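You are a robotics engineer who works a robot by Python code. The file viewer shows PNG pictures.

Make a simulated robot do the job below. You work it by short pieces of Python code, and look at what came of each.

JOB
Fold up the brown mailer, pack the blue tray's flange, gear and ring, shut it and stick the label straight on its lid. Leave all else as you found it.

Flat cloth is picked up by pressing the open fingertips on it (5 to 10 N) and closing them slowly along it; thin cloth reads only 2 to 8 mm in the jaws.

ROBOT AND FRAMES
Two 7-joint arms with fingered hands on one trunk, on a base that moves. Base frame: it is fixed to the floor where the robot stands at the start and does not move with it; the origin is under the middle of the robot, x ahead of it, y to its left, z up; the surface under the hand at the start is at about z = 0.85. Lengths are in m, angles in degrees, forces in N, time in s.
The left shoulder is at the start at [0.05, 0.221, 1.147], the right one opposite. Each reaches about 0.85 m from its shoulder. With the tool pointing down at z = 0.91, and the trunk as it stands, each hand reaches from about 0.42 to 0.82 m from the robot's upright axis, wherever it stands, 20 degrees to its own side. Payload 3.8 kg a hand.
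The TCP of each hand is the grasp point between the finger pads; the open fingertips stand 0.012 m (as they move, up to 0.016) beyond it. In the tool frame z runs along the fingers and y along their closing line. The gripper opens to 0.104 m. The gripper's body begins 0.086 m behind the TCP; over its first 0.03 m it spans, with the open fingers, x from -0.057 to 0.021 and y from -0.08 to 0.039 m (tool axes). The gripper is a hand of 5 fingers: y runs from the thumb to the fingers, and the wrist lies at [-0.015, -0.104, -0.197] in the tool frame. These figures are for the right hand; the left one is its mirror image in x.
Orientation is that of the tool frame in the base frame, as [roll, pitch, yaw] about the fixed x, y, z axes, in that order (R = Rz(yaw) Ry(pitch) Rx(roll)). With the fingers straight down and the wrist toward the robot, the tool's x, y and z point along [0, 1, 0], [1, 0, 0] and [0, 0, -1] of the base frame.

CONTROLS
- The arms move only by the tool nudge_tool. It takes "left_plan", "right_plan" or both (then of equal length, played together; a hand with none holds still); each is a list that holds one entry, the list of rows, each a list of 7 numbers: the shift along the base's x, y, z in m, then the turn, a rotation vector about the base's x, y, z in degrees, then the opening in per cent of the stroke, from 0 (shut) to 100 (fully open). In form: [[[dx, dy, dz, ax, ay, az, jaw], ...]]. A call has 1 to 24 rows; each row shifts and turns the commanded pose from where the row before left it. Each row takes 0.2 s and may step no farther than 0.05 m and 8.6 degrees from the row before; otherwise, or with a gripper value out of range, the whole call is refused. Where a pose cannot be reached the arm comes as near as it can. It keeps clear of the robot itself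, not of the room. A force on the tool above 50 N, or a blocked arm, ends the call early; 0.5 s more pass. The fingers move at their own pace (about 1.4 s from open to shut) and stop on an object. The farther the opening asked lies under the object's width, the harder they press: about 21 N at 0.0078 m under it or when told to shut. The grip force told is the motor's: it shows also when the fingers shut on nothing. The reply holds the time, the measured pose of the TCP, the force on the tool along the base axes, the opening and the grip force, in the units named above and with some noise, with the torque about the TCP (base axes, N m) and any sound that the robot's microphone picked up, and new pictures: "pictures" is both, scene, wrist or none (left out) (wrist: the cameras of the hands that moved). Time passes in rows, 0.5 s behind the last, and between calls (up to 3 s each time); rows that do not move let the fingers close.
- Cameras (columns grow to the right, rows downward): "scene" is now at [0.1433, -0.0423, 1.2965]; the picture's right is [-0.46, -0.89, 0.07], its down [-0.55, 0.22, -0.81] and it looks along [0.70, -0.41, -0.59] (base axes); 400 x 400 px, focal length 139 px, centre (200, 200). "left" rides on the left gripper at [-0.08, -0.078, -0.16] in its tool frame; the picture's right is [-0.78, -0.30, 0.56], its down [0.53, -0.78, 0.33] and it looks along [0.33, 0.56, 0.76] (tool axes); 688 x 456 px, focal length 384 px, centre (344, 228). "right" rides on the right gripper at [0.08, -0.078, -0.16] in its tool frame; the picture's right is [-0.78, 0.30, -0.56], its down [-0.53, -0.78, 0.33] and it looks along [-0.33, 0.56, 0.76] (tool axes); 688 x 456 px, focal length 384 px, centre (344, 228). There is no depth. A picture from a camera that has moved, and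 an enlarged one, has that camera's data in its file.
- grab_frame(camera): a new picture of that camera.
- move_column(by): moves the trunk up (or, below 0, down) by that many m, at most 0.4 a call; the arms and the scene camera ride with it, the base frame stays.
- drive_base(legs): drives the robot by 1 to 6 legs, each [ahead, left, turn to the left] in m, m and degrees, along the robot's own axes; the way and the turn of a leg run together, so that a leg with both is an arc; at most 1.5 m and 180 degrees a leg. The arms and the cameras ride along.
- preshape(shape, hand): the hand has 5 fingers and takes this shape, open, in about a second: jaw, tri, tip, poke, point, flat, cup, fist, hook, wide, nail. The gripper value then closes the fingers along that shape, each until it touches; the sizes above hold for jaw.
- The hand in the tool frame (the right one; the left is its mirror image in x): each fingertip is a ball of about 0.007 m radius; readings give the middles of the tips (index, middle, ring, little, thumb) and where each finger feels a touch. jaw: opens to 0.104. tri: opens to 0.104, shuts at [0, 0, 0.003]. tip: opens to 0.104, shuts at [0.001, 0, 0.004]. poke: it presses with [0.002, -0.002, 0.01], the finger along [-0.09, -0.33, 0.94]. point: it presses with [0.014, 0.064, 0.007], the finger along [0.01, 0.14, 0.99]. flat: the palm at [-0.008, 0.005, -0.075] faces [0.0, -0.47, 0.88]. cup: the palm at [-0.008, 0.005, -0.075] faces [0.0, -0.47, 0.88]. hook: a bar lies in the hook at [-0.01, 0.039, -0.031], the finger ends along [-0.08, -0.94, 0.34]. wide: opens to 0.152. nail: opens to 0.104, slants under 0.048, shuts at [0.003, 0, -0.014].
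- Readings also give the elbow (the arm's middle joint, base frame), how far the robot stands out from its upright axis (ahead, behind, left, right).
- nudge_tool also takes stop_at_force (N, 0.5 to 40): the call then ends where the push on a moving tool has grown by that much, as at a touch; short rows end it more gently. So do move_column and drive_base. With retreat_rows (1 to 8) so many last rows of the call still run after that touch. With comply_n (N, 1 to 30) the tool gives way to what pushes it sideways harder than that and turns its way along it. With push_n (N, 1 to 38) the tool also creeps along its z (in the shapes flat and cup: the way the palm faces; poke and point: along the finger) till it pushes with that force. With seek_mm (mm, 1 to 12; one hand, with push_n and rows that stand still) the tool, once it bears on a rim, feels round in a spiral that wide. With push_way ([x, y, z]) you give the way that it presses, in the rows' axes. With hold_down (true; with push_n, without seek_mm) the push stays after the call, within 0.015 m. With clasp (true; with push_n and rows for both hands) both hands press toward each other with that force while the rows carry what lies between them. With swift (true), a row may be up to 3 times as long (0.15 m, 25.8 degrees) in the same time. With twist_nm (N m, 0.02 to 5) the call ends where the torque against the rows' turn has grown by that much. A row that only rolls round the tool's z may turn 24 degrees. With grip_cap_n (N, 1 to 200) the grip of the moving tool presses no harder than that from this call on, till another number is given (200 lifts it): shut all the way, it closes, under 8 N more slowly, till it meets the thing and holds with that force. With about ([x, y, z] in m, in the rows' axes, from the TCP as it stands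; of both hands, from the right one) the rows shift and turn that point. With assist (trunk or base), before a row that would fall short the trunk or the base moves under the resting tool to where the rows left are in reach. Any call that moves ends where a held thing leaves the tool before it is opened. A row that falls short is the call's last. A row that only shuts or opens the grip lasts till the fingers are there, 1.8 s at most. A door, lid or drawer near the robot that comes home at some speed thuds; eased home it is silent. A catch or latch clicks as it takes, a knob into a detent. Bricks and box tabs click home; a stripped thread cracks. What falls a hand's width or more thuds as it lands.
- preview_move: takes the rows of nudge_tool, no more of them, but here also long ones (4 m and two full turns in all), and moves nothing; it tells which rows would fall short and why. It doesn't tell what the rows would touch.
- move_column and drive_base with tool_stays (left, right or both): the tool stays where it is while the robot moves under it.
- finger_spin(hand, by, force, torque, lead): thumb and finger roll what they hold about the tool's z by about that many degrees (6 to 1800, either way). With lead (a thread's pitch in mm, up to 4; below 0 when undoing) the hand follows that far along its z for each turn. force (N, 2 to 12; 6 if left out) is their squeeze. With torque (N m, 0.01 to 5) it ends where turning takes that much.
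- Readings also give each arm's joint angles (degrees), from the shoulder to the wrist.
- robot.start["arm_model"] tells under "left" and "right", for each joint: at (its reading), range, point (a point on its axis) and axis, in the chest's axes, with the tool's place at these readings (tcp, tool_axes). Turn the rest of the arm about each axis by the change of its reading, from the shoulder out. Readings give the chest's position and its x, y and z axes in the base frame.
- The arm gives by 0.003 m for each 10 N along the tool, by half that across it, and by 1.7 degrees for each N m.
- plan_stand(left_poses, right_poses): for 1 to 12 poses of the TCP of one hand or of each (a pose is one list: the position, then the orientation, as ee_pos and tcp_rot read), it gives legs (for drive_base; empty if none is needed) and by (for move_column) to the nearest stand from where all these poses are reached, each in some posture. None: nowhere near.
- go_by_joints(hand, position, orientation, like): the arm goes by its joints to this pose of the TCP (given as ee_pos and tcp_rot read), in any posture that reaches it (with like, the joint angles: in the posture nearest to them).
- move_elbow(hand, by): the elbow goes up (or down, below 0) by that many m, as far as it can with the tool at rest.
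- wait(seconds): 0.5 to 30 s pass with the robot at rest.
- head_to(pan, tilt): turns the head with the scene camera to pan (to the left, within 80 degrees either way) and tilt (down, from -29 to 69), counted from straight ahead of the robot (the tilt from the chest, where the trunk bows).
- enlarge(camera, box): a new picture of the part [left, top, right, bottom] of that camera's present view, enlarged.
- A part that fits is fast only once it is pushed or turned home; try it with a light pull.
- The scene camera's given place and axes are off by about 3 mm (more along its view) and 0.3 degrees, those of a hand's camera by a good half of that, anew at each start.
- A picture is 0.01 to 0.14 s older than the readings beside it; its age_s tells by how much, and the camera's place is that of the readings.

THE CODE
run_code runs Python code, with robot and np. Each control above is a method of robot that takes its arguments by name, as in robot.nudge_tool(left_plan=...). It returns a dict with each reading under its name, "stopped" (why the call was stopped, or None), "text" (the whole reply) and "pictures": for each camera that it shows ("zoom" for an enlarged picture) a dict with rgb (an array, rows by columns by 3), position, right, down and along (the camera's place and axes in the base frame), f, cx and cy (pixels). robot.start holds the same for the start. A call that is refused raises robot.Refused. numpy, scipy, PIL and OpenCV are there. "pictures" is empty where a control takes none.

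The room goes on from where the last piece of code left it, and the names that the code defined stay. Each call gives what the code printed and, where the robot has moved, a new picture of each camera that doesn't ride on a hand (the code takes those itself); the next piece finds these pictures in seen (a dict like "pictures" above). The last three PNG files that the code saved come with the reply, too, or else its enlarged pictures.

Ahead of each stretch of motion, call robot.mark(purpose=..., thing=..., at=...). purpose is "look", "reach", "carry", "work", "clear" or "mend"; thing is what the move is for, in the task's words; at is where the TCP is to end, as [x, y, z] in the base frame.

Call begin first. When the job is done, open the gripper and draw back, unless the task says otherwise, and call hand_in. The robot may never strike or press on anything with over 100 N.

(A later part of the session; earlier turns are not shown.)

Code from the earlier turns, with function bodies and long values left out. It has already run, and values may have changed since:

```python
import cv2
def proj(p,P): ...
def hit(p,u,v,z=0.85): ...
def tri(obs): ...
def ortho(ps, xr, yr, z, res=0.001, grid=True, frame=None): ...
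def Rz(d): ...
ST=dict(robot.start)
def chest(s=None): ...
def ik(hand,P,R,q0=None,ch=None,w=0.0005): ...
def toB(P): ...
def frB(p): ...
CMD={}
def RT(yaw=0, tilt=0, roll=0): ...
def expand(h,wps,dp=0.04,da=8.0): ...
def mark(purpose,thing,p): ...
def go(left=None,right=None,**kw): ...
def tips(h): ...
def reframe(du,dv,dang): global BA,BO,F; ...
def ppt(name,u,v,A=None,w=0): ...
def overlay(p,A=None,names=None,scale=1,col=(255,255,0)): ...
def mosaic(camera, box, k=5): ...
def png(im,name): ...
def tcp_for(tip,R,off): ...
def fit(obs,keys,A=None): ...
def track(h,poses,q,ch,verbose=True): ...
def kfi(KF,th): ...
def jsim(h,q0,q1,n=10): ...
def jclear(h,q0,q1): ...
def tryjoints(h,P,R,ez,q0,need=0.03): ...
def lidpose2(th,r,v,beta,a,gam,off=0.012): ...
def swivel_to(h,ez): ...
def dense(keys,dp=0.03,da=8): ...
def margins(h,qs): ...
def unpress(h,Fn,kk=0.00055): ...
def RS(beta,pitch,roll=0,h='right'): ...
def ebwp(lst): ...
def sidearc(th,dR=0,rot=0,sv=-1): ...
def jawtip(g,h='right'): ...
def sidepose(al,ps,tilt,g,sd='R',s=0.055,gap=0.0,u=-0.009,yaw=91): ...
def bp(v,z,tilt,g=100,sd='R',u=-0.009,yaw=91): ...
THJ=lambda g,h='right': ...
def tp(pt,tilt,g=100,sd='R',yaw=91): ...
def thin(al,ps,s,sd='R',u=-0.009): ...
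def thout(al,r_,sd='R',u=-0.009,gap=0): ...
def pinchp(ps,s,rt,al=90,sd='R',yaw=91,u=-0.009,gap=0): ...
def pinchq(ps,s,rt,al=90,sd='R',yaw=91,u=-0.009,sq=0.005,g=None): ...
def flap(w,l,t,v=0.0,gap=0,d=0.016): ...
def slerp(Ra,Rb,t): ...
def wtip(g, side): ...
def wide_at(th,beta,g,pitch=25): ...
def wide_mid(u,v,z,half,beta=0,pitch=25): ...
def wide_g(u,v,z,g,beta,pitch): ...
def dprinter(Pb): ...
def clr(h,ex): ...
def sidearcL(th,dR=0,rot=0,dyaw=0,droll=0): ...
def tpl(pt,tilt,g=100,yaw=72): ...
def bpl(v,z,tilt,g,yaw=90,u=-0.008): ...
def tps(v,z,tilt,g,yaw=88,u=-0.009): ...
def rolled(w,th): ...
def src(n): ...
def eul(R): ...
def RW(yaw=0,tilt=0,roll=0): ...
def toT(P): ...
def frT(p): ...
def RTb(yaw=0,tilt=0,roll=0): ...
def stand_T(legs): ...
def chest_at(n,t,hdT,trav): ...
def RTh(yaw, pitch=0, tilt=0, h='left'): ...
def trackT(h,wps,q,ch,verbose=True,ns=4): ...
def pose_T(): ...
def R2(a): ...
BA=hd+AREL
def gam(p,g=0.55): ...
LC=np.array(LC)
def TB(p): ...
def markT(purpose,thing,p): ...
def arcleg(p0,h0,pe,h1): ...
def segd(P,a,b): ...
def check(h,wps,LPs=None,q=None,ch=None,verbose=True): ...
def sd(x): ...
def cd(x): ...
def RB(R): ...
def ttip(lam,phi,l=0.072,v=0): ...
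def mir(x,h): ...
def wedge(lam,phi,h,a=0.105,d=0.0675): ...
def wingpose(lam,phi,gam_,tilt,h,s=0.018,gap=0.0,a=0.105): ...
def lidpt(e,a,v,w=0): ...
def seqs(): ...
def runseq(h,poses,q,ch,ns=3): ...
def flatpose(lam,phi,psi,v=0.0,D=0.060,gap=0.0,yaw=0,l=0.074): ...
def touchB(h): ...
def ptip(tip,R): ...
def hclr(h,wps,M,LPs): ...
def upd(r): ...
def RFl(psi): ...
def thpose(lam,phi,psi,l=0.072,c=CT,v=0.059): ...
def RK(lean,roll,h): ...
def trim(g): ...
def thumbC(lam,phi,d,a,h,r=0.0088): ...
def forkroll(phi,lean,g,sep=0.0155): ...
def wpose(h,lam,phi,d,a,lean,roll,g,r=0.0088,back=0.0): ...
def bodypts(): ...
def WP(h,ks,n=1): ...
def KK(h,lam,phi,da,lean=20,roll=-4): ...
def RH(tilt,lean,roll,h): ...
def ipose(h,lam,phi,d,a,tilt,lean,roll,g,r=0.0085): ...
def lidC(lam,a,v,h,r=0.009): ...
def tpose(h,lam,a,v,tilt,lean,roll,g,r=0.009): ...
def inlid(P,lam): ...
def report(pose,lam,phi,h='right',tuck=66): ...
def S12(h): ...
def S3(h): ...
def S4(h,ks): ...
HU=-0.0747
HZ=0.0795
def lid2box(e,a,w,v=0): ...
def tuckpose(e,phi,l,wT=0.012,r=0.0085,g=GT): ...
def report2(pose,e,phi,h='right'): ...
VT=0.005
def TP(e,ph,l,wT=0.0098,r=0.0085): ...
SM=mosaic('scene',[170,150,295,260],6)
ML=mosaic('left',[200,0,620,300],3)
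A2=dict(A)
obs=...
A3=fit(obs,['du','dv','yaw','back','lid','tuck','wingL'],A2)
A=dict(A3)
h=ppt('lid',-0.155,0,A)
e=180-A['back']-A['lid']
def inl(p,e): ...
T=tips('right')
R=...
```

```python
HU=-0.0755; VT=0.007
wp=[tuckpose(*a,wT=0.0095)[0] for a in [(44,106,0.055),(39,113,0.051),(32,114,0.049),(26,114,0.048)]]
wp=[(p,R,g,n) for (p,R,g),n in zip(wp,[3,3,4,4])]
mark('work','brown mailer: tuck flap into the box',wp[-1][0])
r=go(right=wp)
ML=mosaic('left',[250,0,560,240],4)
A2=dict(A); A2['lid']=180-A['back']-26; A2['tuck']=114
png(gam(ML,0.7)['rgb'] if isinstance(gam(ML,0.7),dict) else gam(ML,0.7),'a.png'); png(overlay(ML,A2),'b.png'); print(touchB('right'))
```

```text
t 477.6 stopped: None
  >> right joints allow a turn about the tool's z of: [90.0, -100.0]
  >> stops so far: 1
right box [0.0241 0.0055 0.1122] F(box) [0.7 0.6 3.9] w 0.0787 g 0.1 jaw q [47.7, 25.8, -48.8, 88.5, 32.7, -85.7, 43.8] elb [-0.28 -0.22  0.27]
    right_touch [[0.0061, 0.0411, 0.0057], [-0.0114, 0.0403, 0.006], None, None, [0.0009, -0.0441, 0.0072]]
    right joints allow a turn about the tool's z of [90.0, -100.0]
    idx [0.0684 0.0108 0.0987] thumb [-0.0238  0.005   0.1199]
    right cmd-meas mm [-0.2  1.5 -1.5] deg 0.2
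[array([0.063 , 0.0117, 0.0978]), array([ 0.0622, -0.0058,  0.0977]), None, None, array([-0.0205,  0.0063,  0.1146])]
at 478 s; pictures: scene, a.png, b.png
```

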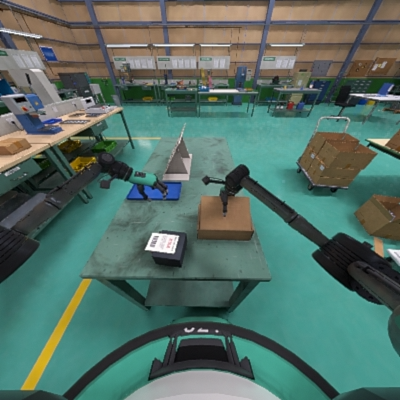

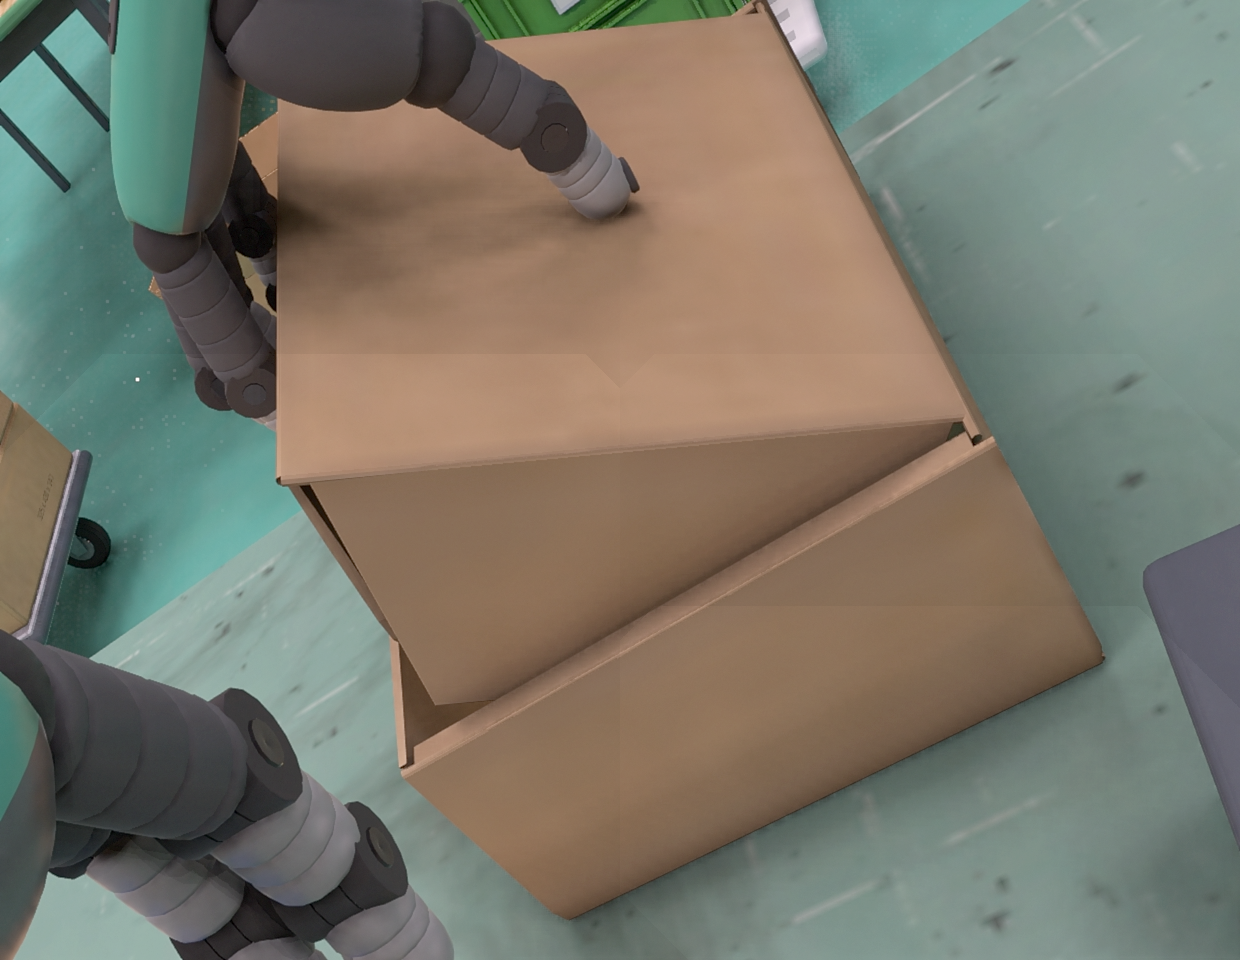

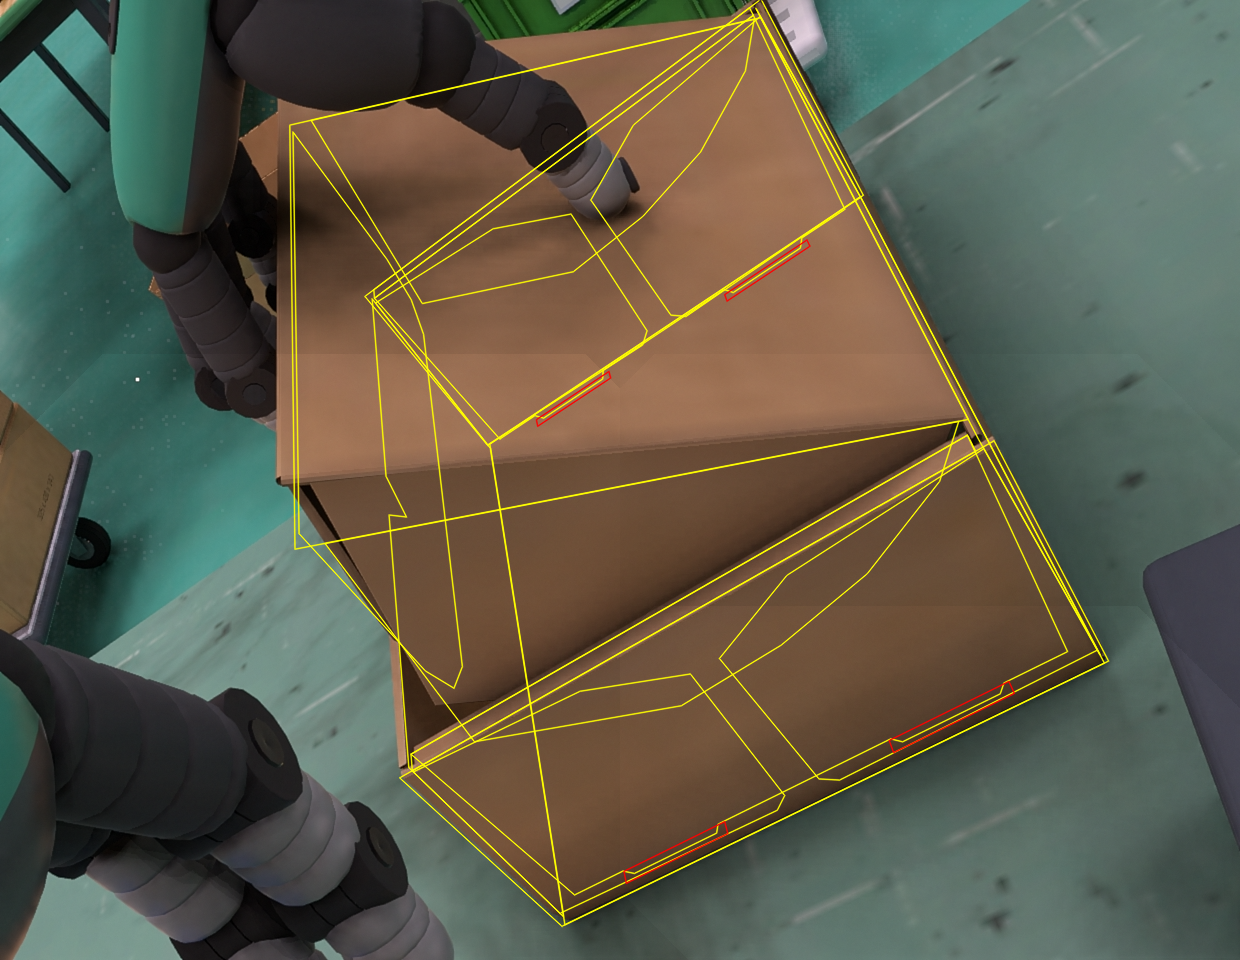

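```python
obs=[('outL',-0.078,0.121,ML,1104,659),('outL',0.078,0.121,ML,570,918),('outL',0.078,0.199,ML,402,774),('outL',-0.078,0.199,ML,995,443),
('lid',-0.304,0.1105,ML,281,481),('lid',-0.155,0.1105,ML,963,420),('lid',-0.304,-0.1105,ML,279,70)][:6]+[('wingL',-0.273,0.178,ML,436,704)]
A3=fit(obs,['du','dv','lid','wingL'],A2)
e=180-A3['back']-A3['lid']; print(e)
T=tips('right'); 
for p in T: print(p.round(4),inl(p,e).round(4))
for ph in (108,112,116,120):
    A3['tuck']=ph; d=inl(T[0],e)-[0.148,0]; print(ph,ppt('tuck',-0.375,0,A3).round(4),'l',d@[cd(ph),-sd(ph)],'r',d@[sd(ph),cd(ph)])
A3['tuck']=114
Z=mosaic('left',[300,100,420,220],6)
png(overlay(Z,A3),'b.png'); png(gam(Z,0.6)['rgb'] if isinstance(gam(Z,0.6),dict) else gam(Z,0.6),'a.png')
MR=robot.grab_frame(camera='right')['pictures']['right']; png(overlay(MR,A3,scale=2),'c.png')
```

```text
{'du': 0.0, 'dv': -0.0009, 'lid': 56.0669, 'wingL': 88.0762} rms 0.93
32.853513033379954
[0.0684 0.0108 0.0987] [ 0.1313 -0.062 ]
[ 0.0688 -0.0068  0.098 ] [ 0.1314 -0.0627]
[ 0.0693 -0.0218  0.102 ] [ 0.1339 -0.0597]
[ 0.0743 -0.0368  0.1156] [ 0.1455 -0.0509]
[-0.0238  0.005   0.1199] [0.0654 0.0058]
108 [ 0.0673 -0.0009  0.0902] l 0.06409204386939428 r 0.0033153275940040476
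112 [ 0.0624 -0.0009  0.0891] l 0.06370465330951898 r 0.007778086597995572
116 [ 0.0574 -0.0009  0.0883] l 0.06300690008228906 r 0.012202951545932192
120 [ 0.0524 -0.0009  0.0879] l 0.06200218357128968 r 0.016568364940573403
at 478 s; pictures: b.png, a.png, c.png
```

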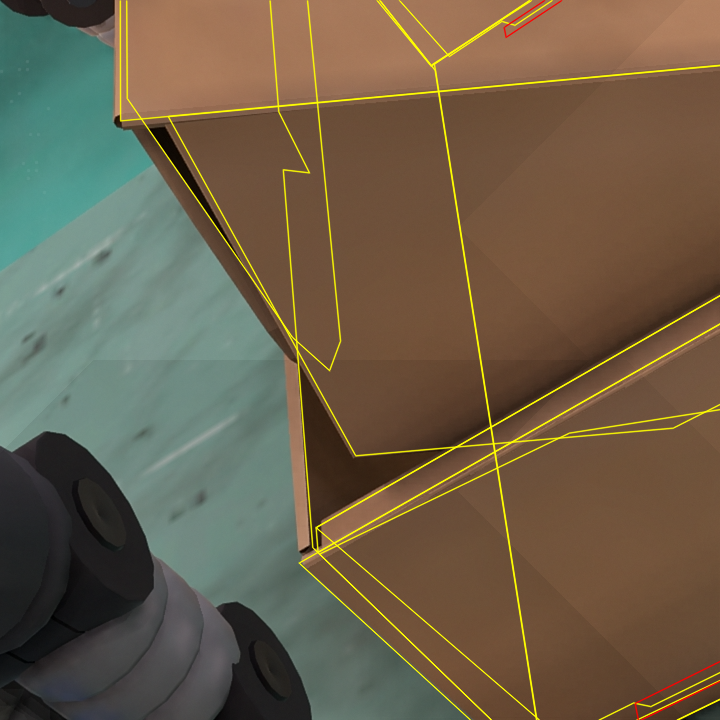

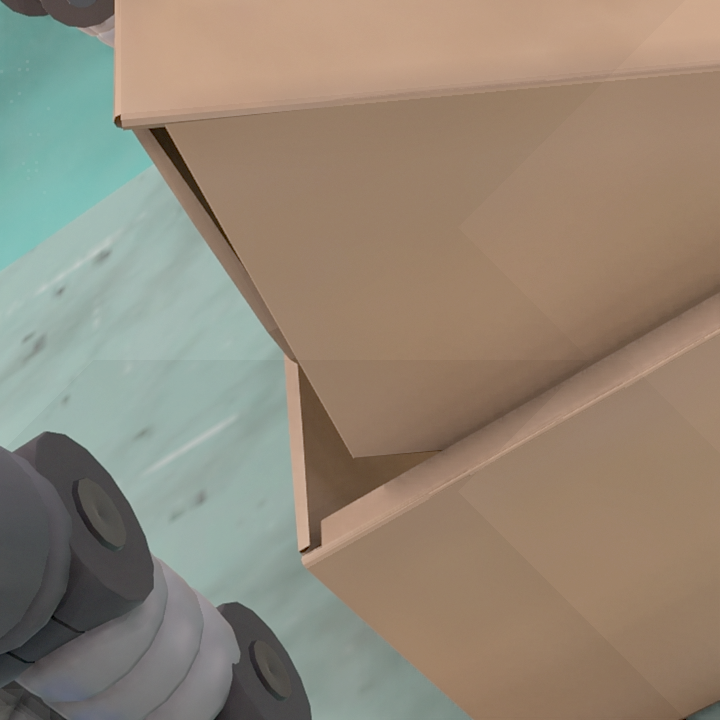

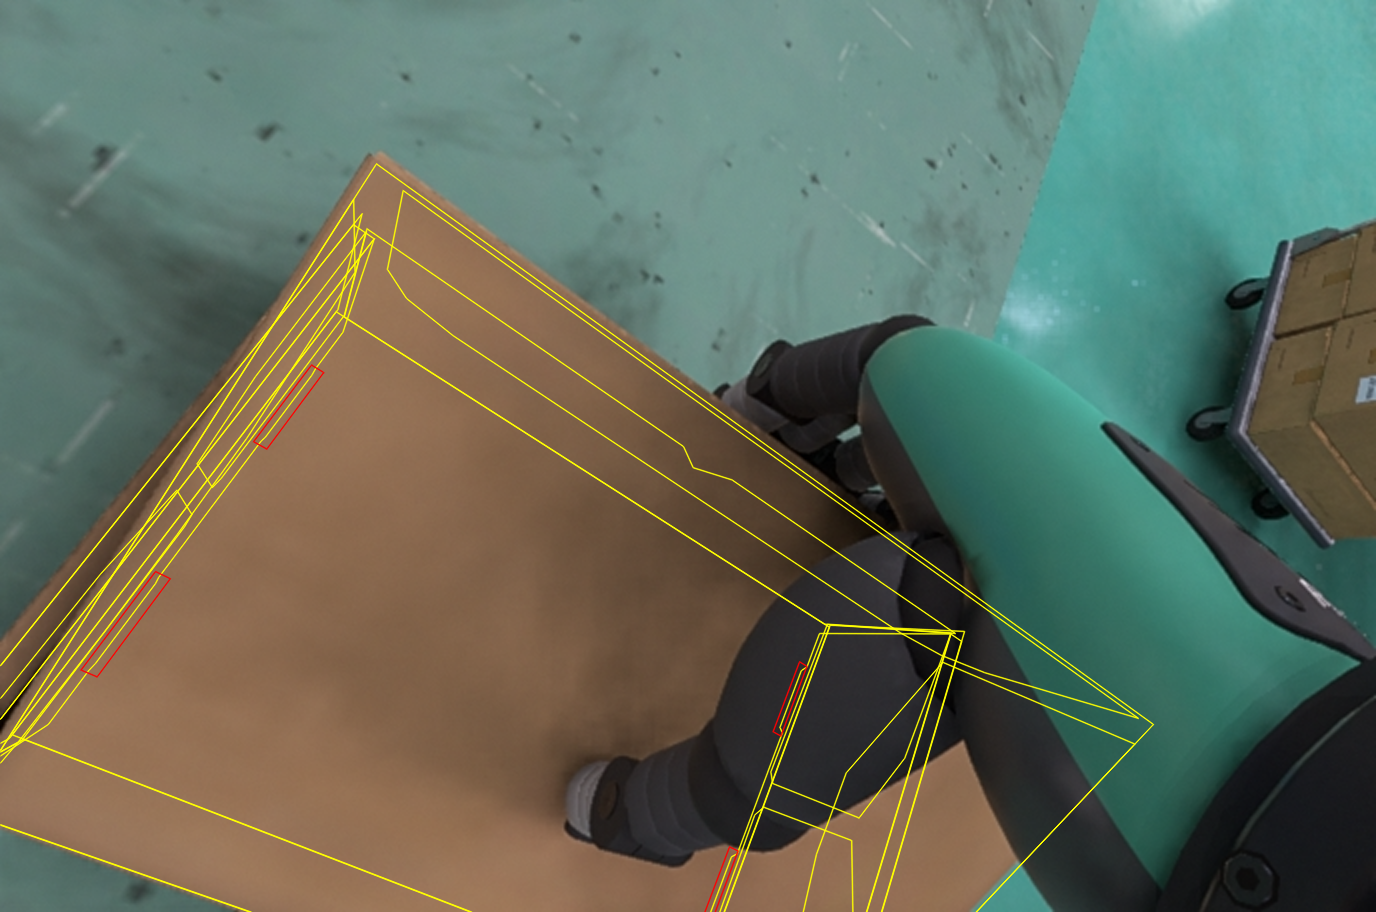

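```python
def thpose(e,a,tilt,g,w=0.002,v=0.0065):
    R=RT(0,tilt+0.9); return (tcp_for(lid2box(e,a,w,v),R,[0,-(0.008+0.0515*g/100),0.0025]),R,g)
wp=[thpose(29,0.065,13,76)+(2,),thpose(25,0.0645,11,76)+(2,),thpose(20,0.0635,6,80)+(1,),thpose(16,0.063,3,84)+(1,),thpose(12,0.062,0,88)+(1,),thpose(5,0.061,-2,88)+(2,),thpose(0,0.0605,-3,88)+(3,)]
for w in wp: print(w[0].round(4),(w[0]+Rz(BA).T@w[1]@np.array([0,0.007+0.052*w[2]/100,0.0038])).round(4))
mark('work','brown mailer: shut the lid',wp[-1][0])
r=go(right=wp,stop_at_force=12)
ML=mosaic('left',[250,0,560,240],4)
def G(p,g=0.7):
    x=gam(p,g); return x['rgb'] if isinstance(x,dict) else x
A2=dict(A); A2['lid']=180-A['back']; A2['tuck']=90
png(G(ML),'a.png'); png(overlay(ML,A2),'b.png'); print(touchB('right'))
```

```text
[0.0267 0.0065 0.1039] [0.071  0.0065 0.089 ]
[0.0288 0.0065 0.1013] [0.0735 0.0065 0.088 ]
[0.0326 0.0065 0.0997] [0.0804 0.0065 0.0901]
[0.0358 0.0065 0.0978] [0.0861 0.0065 0.0906]
[0.0381 0.0065 0.096 ] [0.0908 0.0065 0.0914]
[0.0384 0.0065 0.0903] [0.0912 0.0065 0.0875]
[0.0382 0.0065 0.086 ] [0.0911 0.0065 0.0841]
t 480.5 stopped: None
  >> right joints allow a turn about the tool's z of: [110.0, -120.0]
  >> stops so far: 1
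right box [0.0382 0.0069 0.0885] F(box) [ 1.8 -0.4  6.1] w 0.0911 g 0.0 jaw q [41.2, 29.0, -51.2, 94.1, 18.9, -73.3, 50.6] elb [-0.3  -0.24  0.25]
    right_touch [None, None, None, None, [0.0031, -0.0604, 0.0091]]
    right joints allow a turn about the tool's z of [110.0, -120.0]
    idx [0.0911 0.0126 0.086 ] thumb [-0.0154  0.007   0.0842]
    right cmd-meas mm [-0.  -0.4 -2.5] deg 0.5
[None, None, None, None, array([-0.0219,  0.0102,  0.0776])]
at 480 s; pictures: scene, a.png, b.png
```

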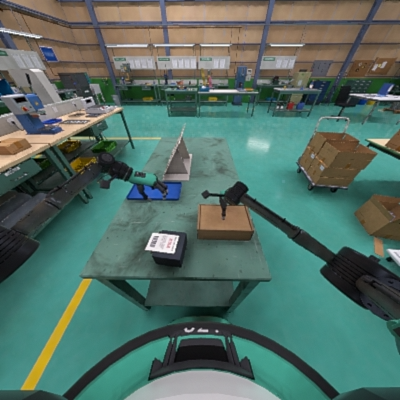

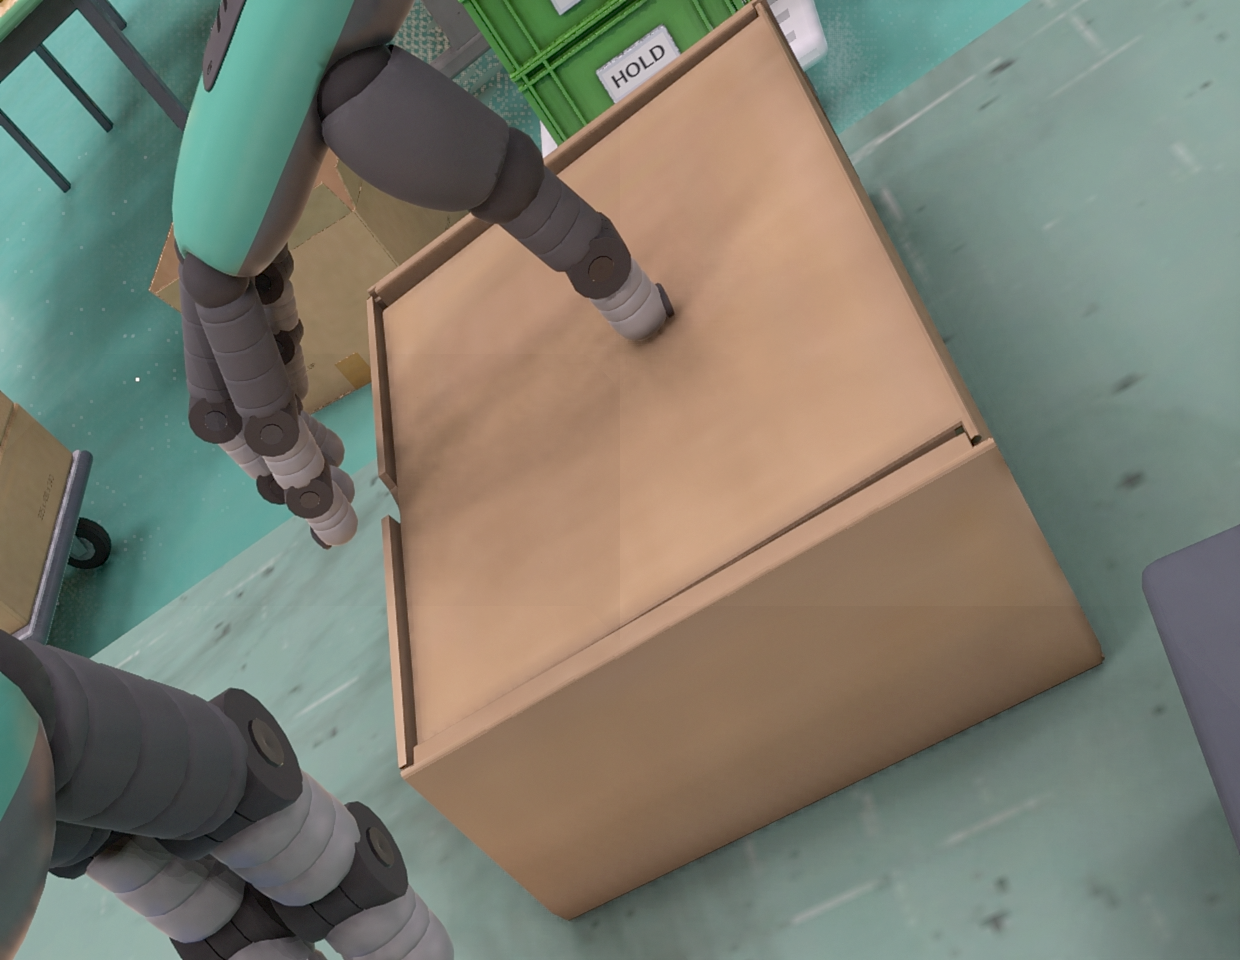

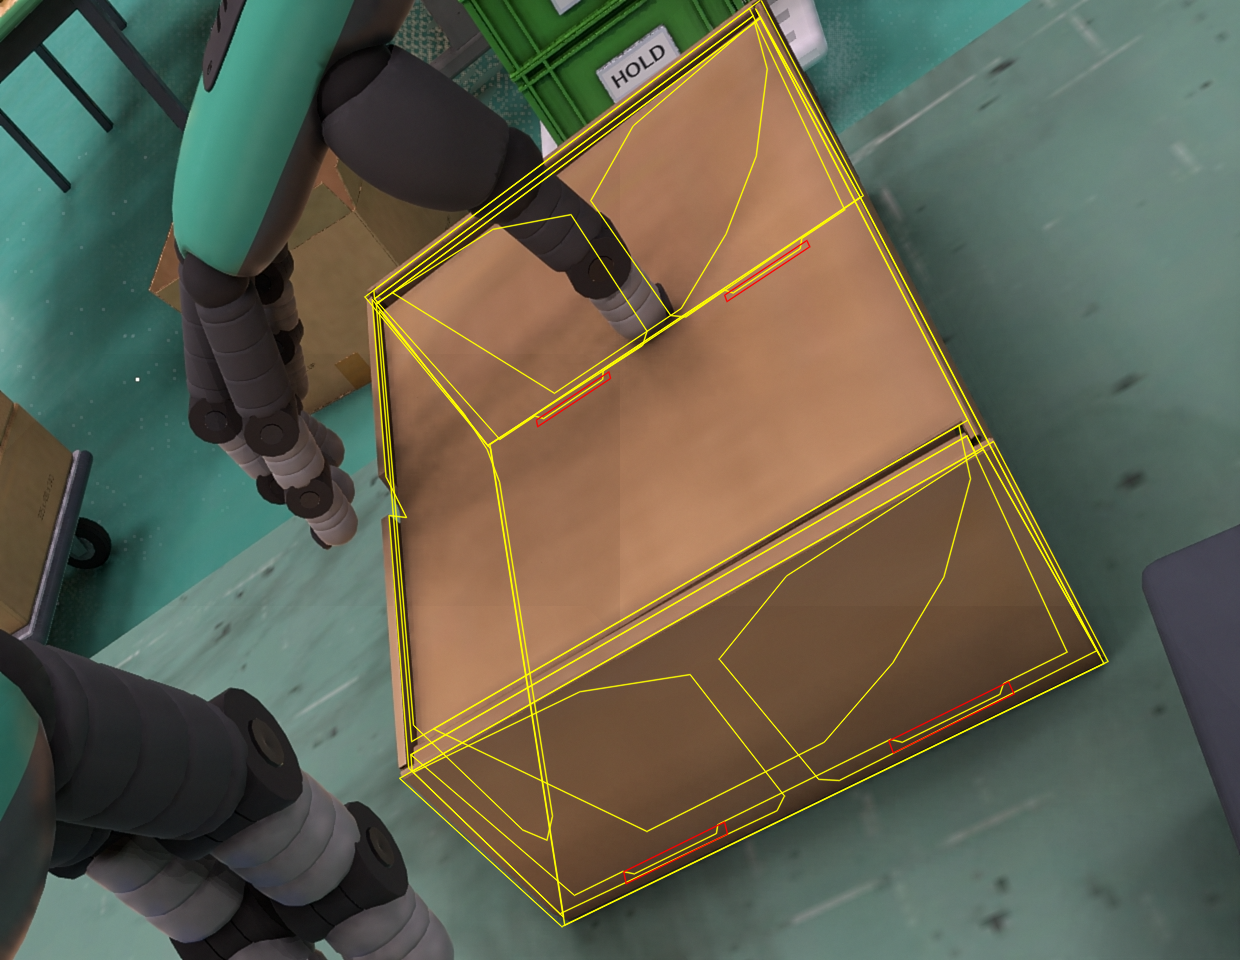

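```python
LL=robot.grab_frame(camera='left')['pictures']['left']
png(cv2.resize(np.asarray(LL['rgb']).astype('uint8'),None,fx=2,fy=2,interpolation=cv2.INTER_CUBIC),'a.png')
SM=mosaic('scene',[135,190,265,275],6); png(SM['rgb'],'b.png')
LB=np.array([TB([p[0],p[1],0.075]) for p in np.array(LC)[:,:2]]); print(LB.round(4))
ML2=mosaic('left',[500,100,688,340],5); png(ML2['rgb'],'c.png')
```

```text
[[-0.1853  0.2054  0.075 ]
 [-0.1093  0.1982  0.075 ]
 [-0.098   0.3113  0.075 ]
 [-0.1741  0.3193  0.075 ]]
at 480 s; pictures: a.png, b.png, c.png
```

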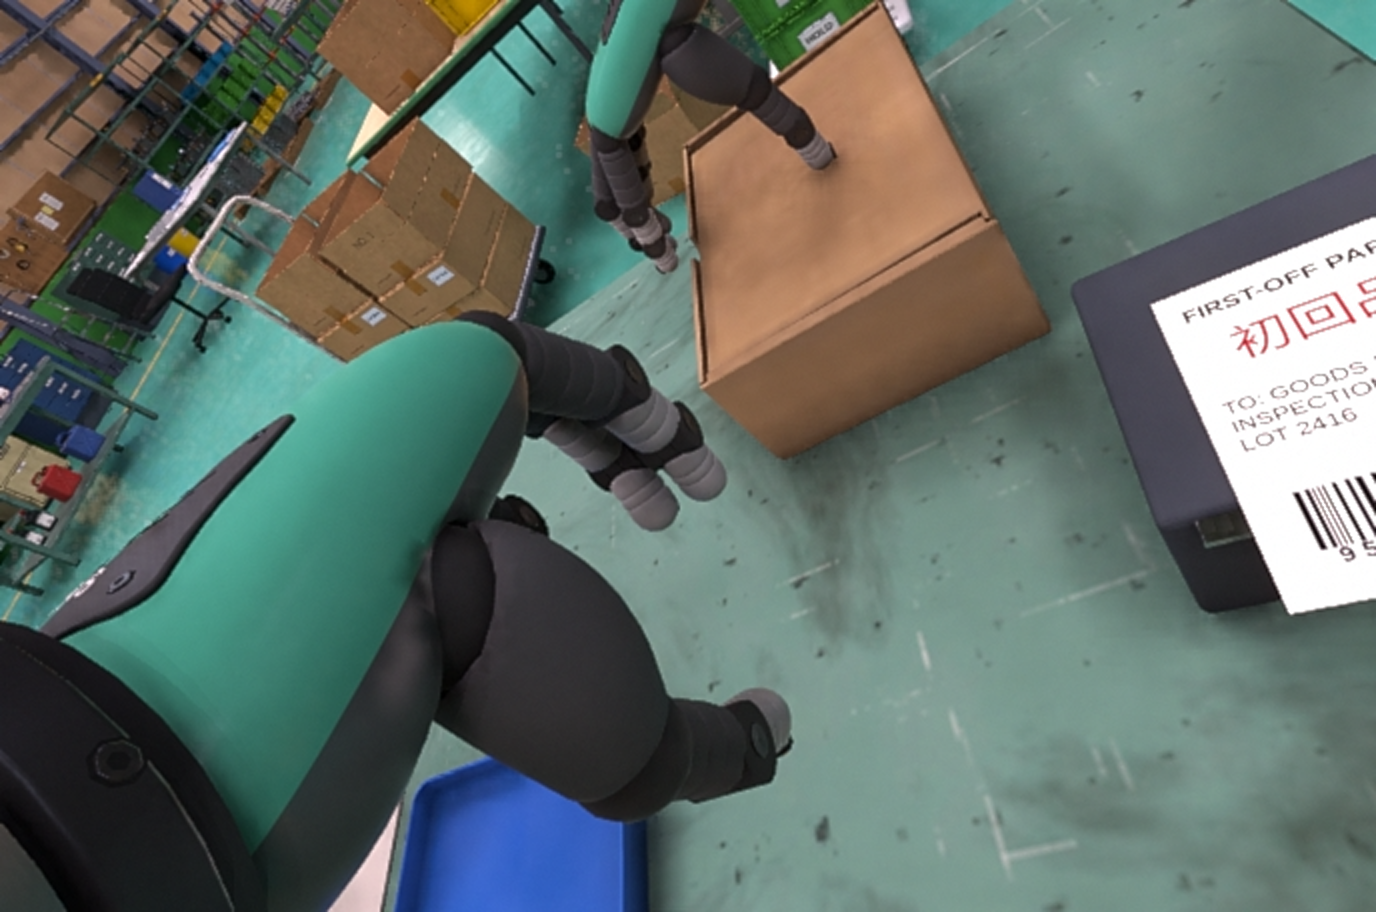

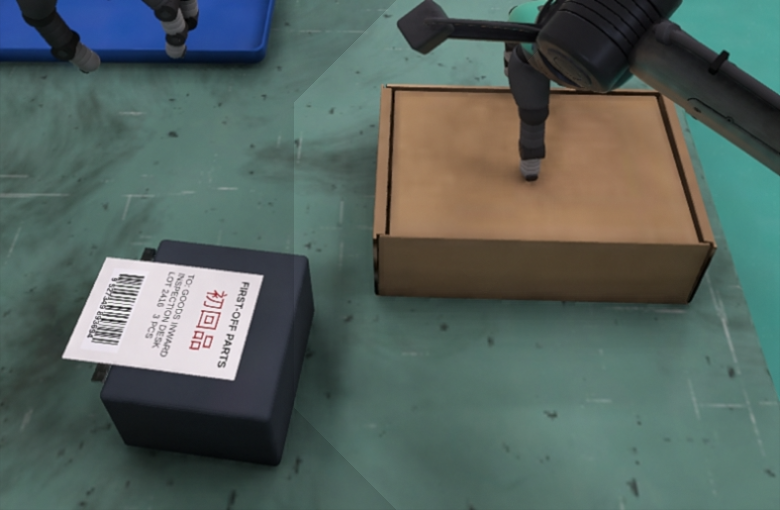

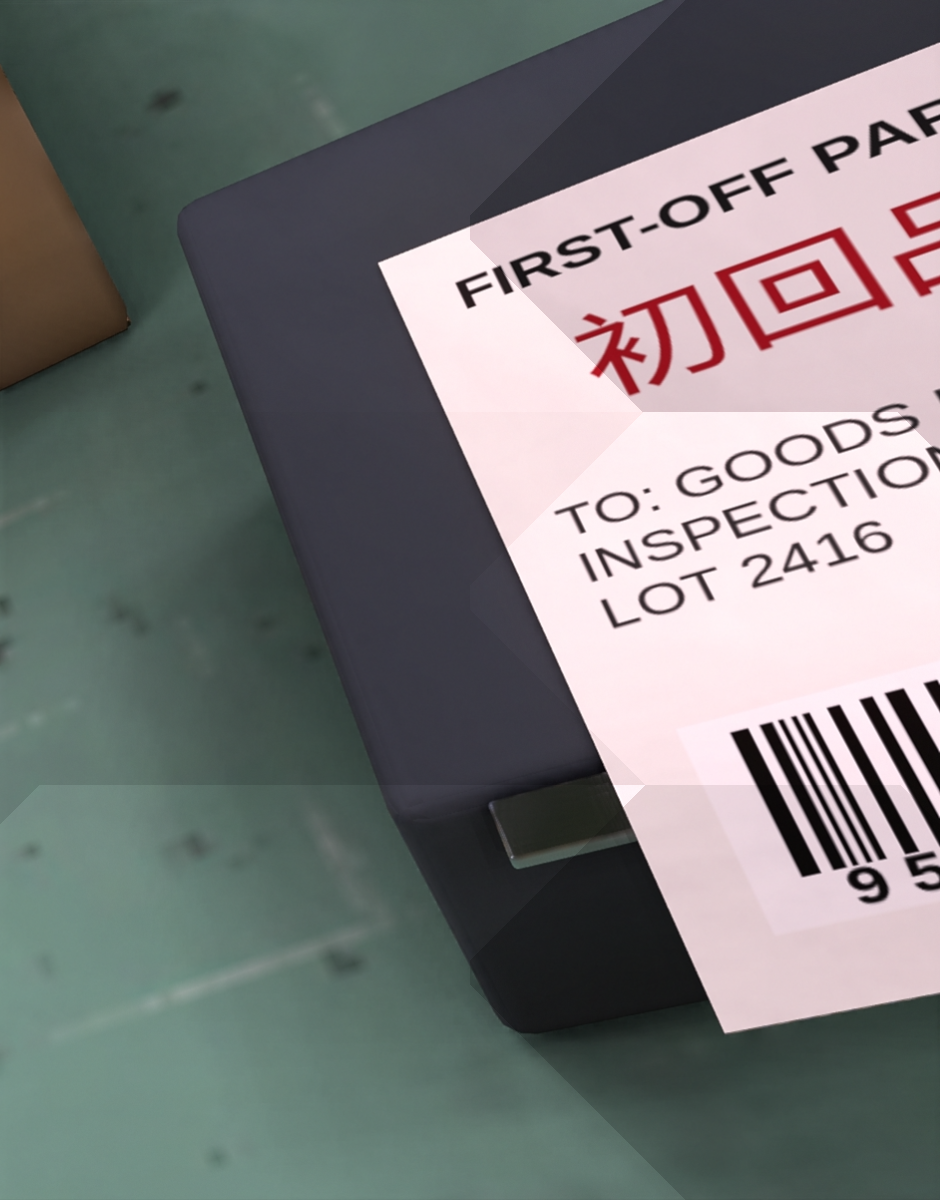

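```python
import inspect
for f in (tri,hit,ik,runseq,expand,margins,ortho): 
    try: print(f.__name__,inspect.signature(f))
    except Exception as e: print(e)
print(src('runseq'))
def T2(*ob):
    A_=np.zeros((3,3)); b=np.zeros(3); rays=[]
    for p,x,y in ob:
        o,r_,d_,a_=[np.array(p[k],float) for k in('position','right','down','along')]
        d=a_+r_*(x-p['cx'])/p['f']+d_*(y-p['cy'])/p['f']; d/=np.linalg.norm(d); M=np.eye(3)-np.outer(d,d); A_+=M; b+=M@o; rays.append((o,M))
    X=np.linalg.solve(A_,b); return toB(X),max(np.linalg.norm(M@(X-o)) for o,M in rays)
def H(p,x,y,z):
    o,r_,d_,a_=[np.array(p[k],float) for k in('position','right','down','along')]
    d=a_+r_*(x-p['cx'])/p['f']+d_*(y-p['cy'])/p['f']; o_=toB(o); d=Rz(BA).T@d; return o_+d*(z-o_[2])/d[2]
print(T2((ML2,378,263),(SM,264,276))); print(T2((ML2,725,1033),(SM,107,257)))
print('bar',T2((ML2,490,802),(SM,155,249)),T2((ML2,511,858),(SM,145,248)))
for x,y in((264,276),(107,257),(62,358),(234,380)): print(H(SM,x,y,0.075).round(4))
print(ST['left_joint angles'],toB(np.array(ST['left_ee_pos'])),toB(np.array(SM['position'])))
print([j['range'] for j in robot.start['arm_model']['left']['joints']] if 'joints' in robot.start['arm_model']['left'] else robot.start['arm_model']['left'])
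```

```text
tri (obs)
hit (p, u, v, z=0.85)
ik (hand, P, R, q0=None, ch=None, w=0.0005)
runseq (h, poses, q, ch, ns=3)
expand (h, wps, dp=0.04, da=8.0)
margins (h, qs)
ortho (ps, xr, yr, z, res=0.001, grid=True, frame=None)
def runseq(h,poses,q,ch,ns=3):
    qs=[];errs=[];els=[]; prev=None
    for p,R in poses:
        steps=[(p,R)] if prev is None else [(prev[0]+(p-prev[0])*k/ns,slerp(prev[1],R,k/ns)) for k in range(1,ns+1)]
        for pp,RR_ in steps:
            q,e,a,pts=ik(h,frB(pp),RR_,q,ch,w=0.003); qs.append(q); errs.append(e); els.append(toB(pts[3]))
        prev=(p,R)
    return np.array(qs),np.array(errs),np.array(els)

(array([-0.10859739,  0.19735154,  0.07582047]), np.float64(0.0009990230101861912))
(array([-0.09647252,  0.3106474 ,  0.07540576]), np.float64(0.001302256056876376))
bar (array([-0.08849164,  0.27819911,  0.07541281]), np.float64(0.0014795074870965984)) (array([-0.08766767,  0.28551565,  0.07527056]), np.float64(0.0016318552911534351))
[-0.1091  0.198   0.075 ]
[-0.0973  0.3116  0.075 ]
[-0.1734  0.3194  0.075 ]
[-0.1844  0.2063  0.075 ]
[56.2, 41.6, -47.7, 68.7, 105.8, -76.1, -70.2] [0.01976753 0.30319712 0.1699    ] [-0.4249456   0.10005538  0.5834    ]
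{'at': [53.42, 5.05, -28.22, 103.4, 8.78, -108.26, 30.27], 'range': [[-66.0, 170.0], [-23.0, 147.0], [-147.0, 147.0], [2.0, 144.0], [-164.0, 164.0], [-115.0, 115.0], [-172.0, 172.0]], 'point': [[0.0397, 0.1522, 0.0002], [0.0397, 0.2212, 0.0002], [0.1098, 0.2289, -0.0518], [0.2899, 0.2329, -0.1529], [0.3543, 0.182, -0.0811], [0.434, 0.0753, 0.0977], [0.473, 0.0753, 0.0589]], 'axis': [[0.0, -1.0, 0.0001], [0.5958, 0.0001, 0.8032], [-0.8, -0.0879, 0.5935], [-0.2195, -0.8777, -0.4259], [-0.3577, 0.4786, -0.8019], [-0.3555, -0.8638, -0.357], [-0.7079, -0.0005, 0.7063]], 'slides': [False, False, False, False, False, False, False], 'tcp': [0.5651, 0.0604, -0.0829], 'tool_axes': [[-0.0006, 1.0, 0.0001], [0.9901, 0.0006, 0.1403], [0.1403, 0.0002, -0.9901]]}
at 480 s; pictures: none, as the robot has not moved
```

```python
LB=np.array([[-0.1088,0.1977,0.075],[-0.097,0.3111,0.075],[-0.1734,0.3194,0.075],[-0.1844,0.2063,0.075]])
endc=(LB[1]+LB[2])/2; dL=(LB[0]+LB[3])/2-endc; dL/=np.linalg.norm(dL); LY=np.degrees(np.arctan2(dL[1],dL[0])); print(endc,LY)
pin=endc+dL*0.012
def RU(yaw,p,roll=180): return RT(yaw,-90+p)@Rz(roll)
q0=np.array(ST['left_joint angles']); P0=toB(CMD['left'][0]); R0=CMD['left'][1]
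def rep(name,poses,ch=None,ns=4):
    qs,er,el=runseq('left',poses,q0,ch or chest(),ns=ns); print(name,'maxerr',er.max().round(4))
    for i in range(0,len(qs),2): print('  ',qs[i].round(0),er[i].round(4),el[i].round(2))
up=np.array([0,0,1.])
rep('thumb down',[(P0,R0),(pin-dL*0.06+up*0.02,RT(LY,-60)),(pin,RT(LY,-65)),(pin+up*0.08,RT(LY,-65)),(np.array([-0.11,0.14,0.17]),RT(-48,-65)),(np.array([-0.045,0,0.15]),RT(0,-65)),(np.array([-0.045,0,0.114]),RT(0,-75))])
for s in (1,-1):
  rep('thumb up %d'%s,[(P0,R0),(pin-dL*0.1+up*0.07,RU(LY,40,90*s)),(pin-dL*0.05+up*0.0,RU(LY,8,179*s)),(pin,RU(LY,6)),(pin+up*0.06,RU(LY,15)),(np.array([-0.11,0.14,0.15]),RU(-48,18)),(np.array([-0.045,0,0.13]),RU(0,20)),(np.array([-0.045,0,0.105]),RU(0,20))])
```

```text
[-0.1352   0.31525  0.075  ] -95.74815920837757
thumb down maxerr 0.0267
   [ 56.  42. -48.  69. 106. -76. -70.] 0.0 [-0.31  0.5   0.33]
   [ 37.  46. -35.  65. 128. -85. -93.] 0.0 [-0.37  0.52  0.28]
   [  31.   38.  -31.   43.  140. -110. -112.] 0.0 [-0.37  0.49  0.25]
   [  29.   36.  -31.   44.  141. -108. -113.] 0.0 [-0.38  0.48  0.24]
   [  27.   33.  -31.   45.  142. -106. -114.] 0.0 [-0.38  0.47  0.23]
   [  24.   38.  -28.   58.  145. -101. -108.] 0.0 [-0.4   0.49  0.23]
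   [  21.   42.  -26.   68.  148.  -97. -102.] 0.0 [-0.41  0.51  0.24]
   [  -0.   41.  -17.   97.  148.  -59. -107.] 0.0 [-0.49  0.51  0.22]
   [ -12.   29.  -19.  114.  139.  -25. -116.] 0.0 [-0.55  0.45  0.18]
   [ -20.   -7.  -22.  110.  128.  -13. -140.] 0.0 [-0.59  0.27  0.17]
   [ -18.  -21.  -24.  101.  143.   -8. -170.] 0.0225 [-0.57  0.2   0.18]
   [ -17.  -21.  -20.   95.  145.  -18. -170.] 0.0244 [-0.56  0.2   0.18]
   [ -15.  -21.  -17.   89.  146.  -29. -170.] 0.0267 [-0.55  0.2   0.18]
thumb up 1 maxerr 0.0703
   [ 56.  42. -48.  69. 106. -76. -70.] 0.0 [-0.31  0.5   0.33]
   [  51.   43.  -42.   60.  117. -105. -129.] 0.0 [-0.33  0.51  0.31]
   [  51.   57.  -53.   77.  117. -113. -170.] 0.0249 [-0.37  0.55  0.34]
   [  24.   52.  -22.  108.   90. -108. -170.] 0.0693 [-0.42  0.54  0.28]
   [  99.   60. -145.   84.  -18.   54. -122.] 0.0001 [-0.35  0.57  0.44]
   [  99.   59. -144.   87.  -17.   50. -121.] 0.0 [-0.35  0.57  0.44]
   [  98.   58. -143.   90.  -16.   47. -121.] 0.0 [-0.35  0.56  0.44]
   [ 107.   61. -145.   97.  -28.   46. -109.] 0.0 [-0.36  0.57  0.46]
   [ 114.   65. -145.  103.  -39.   48.  -96.] 0.0 [-0.38  0.58  0.48]
   [ 116.   61. -145.  121.  -69.   23.  -40.] 0.0001 [-0.37  0.57  0.49]
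   [  94.   51. -119.  129. -133.   40.   47.] 0.0 [-0.31  0.54  0.44]
   [  85.   26. -109.  117. -141.   64.   81.] 0.0 [-0.24  0.43  0.4 ]
   [  79.    1. -103.   90. -137.   79.   97.] 0.0 [-0.22  0.3   0.37]
   [  78.    0. -104.   89. -138.   78.   97.] 0.0 [-0.23  0.3   0.37]
   [  76.    0. -105.   87. -139.   77.   97.] 0.0 [-0.23  0.3   0.36]
thumb up -1 maxerr 0.0407
   [ 56.  42. -48.  69. 106. -76. -70.] 0.0 [-0.31  0.5   0.33]
   [ 36.  63. -42.  88. 122. -57. -41.] 0.0 [-0.42  0.57  0.33]
   [ 18.  90. -48. 104. 161. -32. -36.] 0.0 [-0.49  0.61  0.43]
   [ 30.  80. -55.  99. 123. -46.  38.] 0.0 [-0.47  0.6   0.39]
   [ 38.  67. -62.  85. 122. -67.  78.] 0.0 [-0.43  0.58  0.34]
   [ 38.  66. -62.  88. 121. -65.  81.] 0.0 [-0.42  0.58  0.34]
   [ 38.  65. -63.  90. 120. -63.  84.] 0.0 [-0.42  0.58  0.33]
   [ 41.  69. -62.  97. 116. -64.  92.] 0.0 [-0.43  0.59  0.35]
   [ 45.  72. -62. 103. 112. -66.  99.] 0.0 [-0.43  0.59  0.37]
   [ 44.  70. -64. 121.  86. -49. 147.] 0.0 [-0.42  0.59  0.36]
   [  4.  21. -25. 129.  30. -86. 170.] 0.0 [-0.47  0.41  0.17]
   [ -6. -21. -28. 117. -19. -84. 170.] 0.0005 [-0.52  0.2   0.18]
   [ -5. -21. -27. 109. -15. -70. 170.] 0.0407 [-0.51  0.2   0.17]
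   [ -6. -21. -26. 107. -14. -68. 170.] 0.04 [-0.51  0.2   0.17]
   [ -6. -21. -25. 106. -14. -66. 170.] 0.0392 [-0.52  0.2   0.17]
at 480 s; pictures: none, as the robot has not moved
```

```python
dS=np.array([-dL[1],dL[0],0]); print(dS)   # across the label, away from the robot
pinB=LB[2]+dL*0.012+dS*0.014; YB=LY+90
rep('B thumb down',[(P0,R0),(pinB-dS*0.05+up*0.06,RT(YB-10,-55)),(pinB-dS*0.04,RT(YB,-70)),(pinB,RT(YB,-70)),(pinB+up*0.06,RT(YB,-65)),(np.array([-0.06,0.17,0.17]),RT(-48,-60)),(np.array([0.045,0.024,0.15]),RT(-90,-58)),(np.array([0.045,0.024,0.114]),RT(-90,-58))])
rep('B thumb up',[(P0,R0),(pinB-dS*0.05+up*0.08,RU(YB-30,40,-90)),(pinB-dS*0.04,RU(YB,8,-179)),(pinB,RU(YB,6)),(pinB+up*0.06,RU(YB,15)),(np.array([-0.06,0.17,0.15]),RU(-48,20)),(np.array([0.045,0.024,0.13]),RU(-90,25)),(np.array([0.045,0.024,0.105]),RU(-90,25))])
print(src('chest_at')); print(chest())
```

```text
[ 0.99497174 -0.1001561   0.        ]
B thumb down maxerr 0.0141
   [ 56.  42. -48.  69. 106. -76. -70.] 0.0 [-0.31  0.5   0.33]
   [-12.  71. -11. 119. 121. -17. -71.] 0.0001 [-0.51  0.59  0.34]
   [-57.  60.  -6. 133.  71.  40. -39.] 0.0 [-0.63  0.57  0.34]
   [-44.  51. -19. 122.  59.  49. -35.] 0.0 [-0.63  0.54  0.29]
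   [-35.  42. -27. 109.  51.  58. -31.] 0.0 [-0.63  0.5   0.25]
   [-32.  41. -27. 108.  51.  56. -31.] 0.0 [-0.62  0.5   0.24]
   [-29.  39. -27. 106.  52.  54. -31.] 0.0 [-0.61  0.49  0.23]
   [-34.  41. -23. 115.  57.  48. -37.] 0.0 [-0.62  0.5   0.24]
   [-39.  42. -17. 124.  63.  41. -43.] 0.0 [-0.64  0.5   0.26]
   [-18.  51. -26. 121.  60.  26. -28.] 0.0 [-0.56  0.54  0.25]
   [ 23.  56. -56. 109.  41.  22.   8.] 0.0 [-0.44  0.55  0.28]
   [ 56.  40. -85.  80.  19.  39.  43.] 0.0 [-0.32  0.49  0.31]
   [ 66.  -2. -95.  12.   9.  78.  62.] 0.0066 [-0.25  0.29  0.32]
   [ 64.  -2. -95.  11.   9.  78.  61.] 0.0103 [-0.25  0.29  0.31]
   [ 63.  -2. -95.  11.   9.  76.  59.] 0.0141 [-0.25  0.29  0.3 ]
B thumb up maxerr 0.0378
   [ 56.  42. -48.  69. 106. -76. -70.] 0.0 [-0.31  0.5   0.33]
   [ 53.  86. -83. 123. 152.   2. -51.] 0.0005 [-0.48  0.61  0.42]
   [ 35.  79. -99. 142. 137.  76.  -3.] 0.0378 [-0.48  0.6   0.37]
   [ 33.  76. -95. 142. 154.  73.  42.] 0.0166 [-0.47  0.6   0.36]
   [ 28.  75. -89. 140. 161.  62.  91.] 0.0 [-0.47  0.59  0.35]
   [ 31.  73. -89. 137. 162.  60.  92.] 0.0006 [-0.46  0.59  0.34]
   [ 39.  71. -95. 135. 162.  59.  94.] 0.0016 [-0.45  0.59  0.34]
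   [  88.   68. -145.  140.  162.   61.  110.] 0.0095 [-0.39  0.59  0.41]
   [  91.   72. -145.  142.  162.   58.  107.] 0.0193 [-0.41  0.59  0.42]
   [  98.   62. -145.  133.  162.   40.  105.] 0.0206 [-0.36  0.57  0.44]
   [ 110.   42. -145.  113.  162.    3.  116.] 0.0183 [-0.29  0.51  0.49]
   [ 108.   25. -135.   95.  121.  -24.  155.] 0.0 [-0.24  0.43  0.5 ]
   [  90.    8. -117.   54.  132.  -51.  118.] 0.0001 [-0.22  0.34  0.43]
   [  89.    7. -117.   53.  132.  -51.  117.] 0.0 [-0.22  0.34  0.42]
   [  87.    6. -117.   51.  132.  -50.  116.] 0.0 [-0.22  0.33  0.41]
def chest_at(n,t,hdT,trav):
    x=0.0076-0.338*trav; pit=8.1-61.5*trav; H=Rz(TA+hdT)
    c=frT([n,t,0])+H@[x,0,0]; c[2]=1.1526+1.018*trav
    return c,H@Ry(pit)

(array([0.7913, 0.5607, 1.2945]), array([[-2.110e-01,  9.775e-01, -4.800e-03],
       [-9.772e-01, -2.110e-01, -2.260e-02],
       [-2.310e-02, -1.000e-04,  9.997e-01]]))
at 480 s; pictures: none, as the robot has not moved
```

```python
from scipy.spatial.transform import Rotation as Ro
def longrows(h,poses):
    P,R=CMD[h][0].copy(),CMD[h][1].copy(); rows=[]
    for p,R2,*j in poses:
        P2=frB(p); rows.append([*map(float,P2-P),*map(float,Ro.from_matrix(R2@R.T).as_rotvec(degrees=True)),float(j[0]) if j else 50.]); P,R=P2,R2
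    return rows
def pv(h,poses):
    r=robot.preview_move(**{h+'_plan':[longrows(h,poses)]}); print(r['text']); return r
seqA=[(pin-dL*0.06+up*0.02,RT(LY,-60)),(pin,RT(LY,-65)),(pin+up*0.08,RT(LY,-65)),(np.array([-0.11,0.14,0.17]),RT(-48,-65)),(np.array([-0.045,0,0.15]),RT(0,-65)),(np.array([-0.045,0,0.114]),RT(0,-75))]
r=pv('left',seqA)
rng=np.random.default_rng(0)
lo=np.array([x[0] for x in robot.start['arm_model']['left']['range']]); hi=np.array([x[1] for x in robot.start['arm_model']['left']['range']])
sol=[]
for k in range(60):
    q,e,a,pts=ik('left',frB([-0.045,0,0.114]),RT(0,-72),lo+(hi-lo)*rng.random(7),chest(),w=0.001)
    if e<0.001 and a<1: sol.append(np.r_[q,toB(pts[3])])
sol=np.array(sol); print(sol[np.argsort(sol[:,2])].round(2)[::2])
```

```text
left hand would fall short: row 5, 6 (row 5: the arm would meet the robot's body; short by 0.087 m and 27.0 degrees; another posture of the arm reaches the last pose; with assist the robot looks for a place from which the rows are in reach)
left fingertips at the last pose, as now bent (base frame): [[0.565, 0.092, 0.996], [0.582, 0.088, 0.996], [0.614, 0.149, 0.972], [0.628, 0.153, 0.973], [0.578, 0.107, 0.931]]
[[  72.48  -18.01 -145.     72.25  -10.91 -111.31  138.43   -0.26    0.22
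     0.33]
 [  69.61  -14.42 -140.08   72.24  -18.47 -110.28  134.23   -0.26    0.24
     0.32]
 [  61.33   -6.61 -127.3    72.26  -36.53 -105.6   124.8    -0.27    0.27
     0.28]
 [  44.42    1.56 -104.     72.25  -63.71  -92.67  113.91   -0.31    0.3
     0.23]
 [  19.      0.28  -70.48   72.21   81.87   70.18  -69.7    -0.41    0.3
     0.17]
 [  17.01   -0.44  -67.78   72.25 -101.11  -68.27  110.64   -0.42    0.29
     0.17]
 [  14.77   -1.46  -64.74   72.2    75.41   66.16  -68.82   -0.43    0.29
     0.16]
 [  11.85   -2.93  -60.7    72.26 -109.37  -63.31  112.12   -0.44    0.28
     0.16]
 [  11.32   -3.23  -59.95   72.26 -110.29  -62.79  112.33   -0.44    0.28
     0.16]
 [  -2.96  -15.48  -38.4    72.27 -142.27  -49.26  124.21   -0.5     0.22
     0.17]
 [  -4.29  -17.22  -36.07   72.2    33.48   48.18  -53.69   -0.51    0.22
     0.17]
 [  -6.95  -21.    -31.2    72.2    24.09   46.22  -48.83   -0.52    0.2
     0.18]
 [  -6.95  -21.    -31.2    72.19   24.07   46.24  -48.81   -0.52    0.2
     0.18]
 [  -6.95  -21.    -31.19   72.19   24.06   46.23  -48.8    -0.52    0.2
     0.18]]
at 480 s; pictures: scene
```

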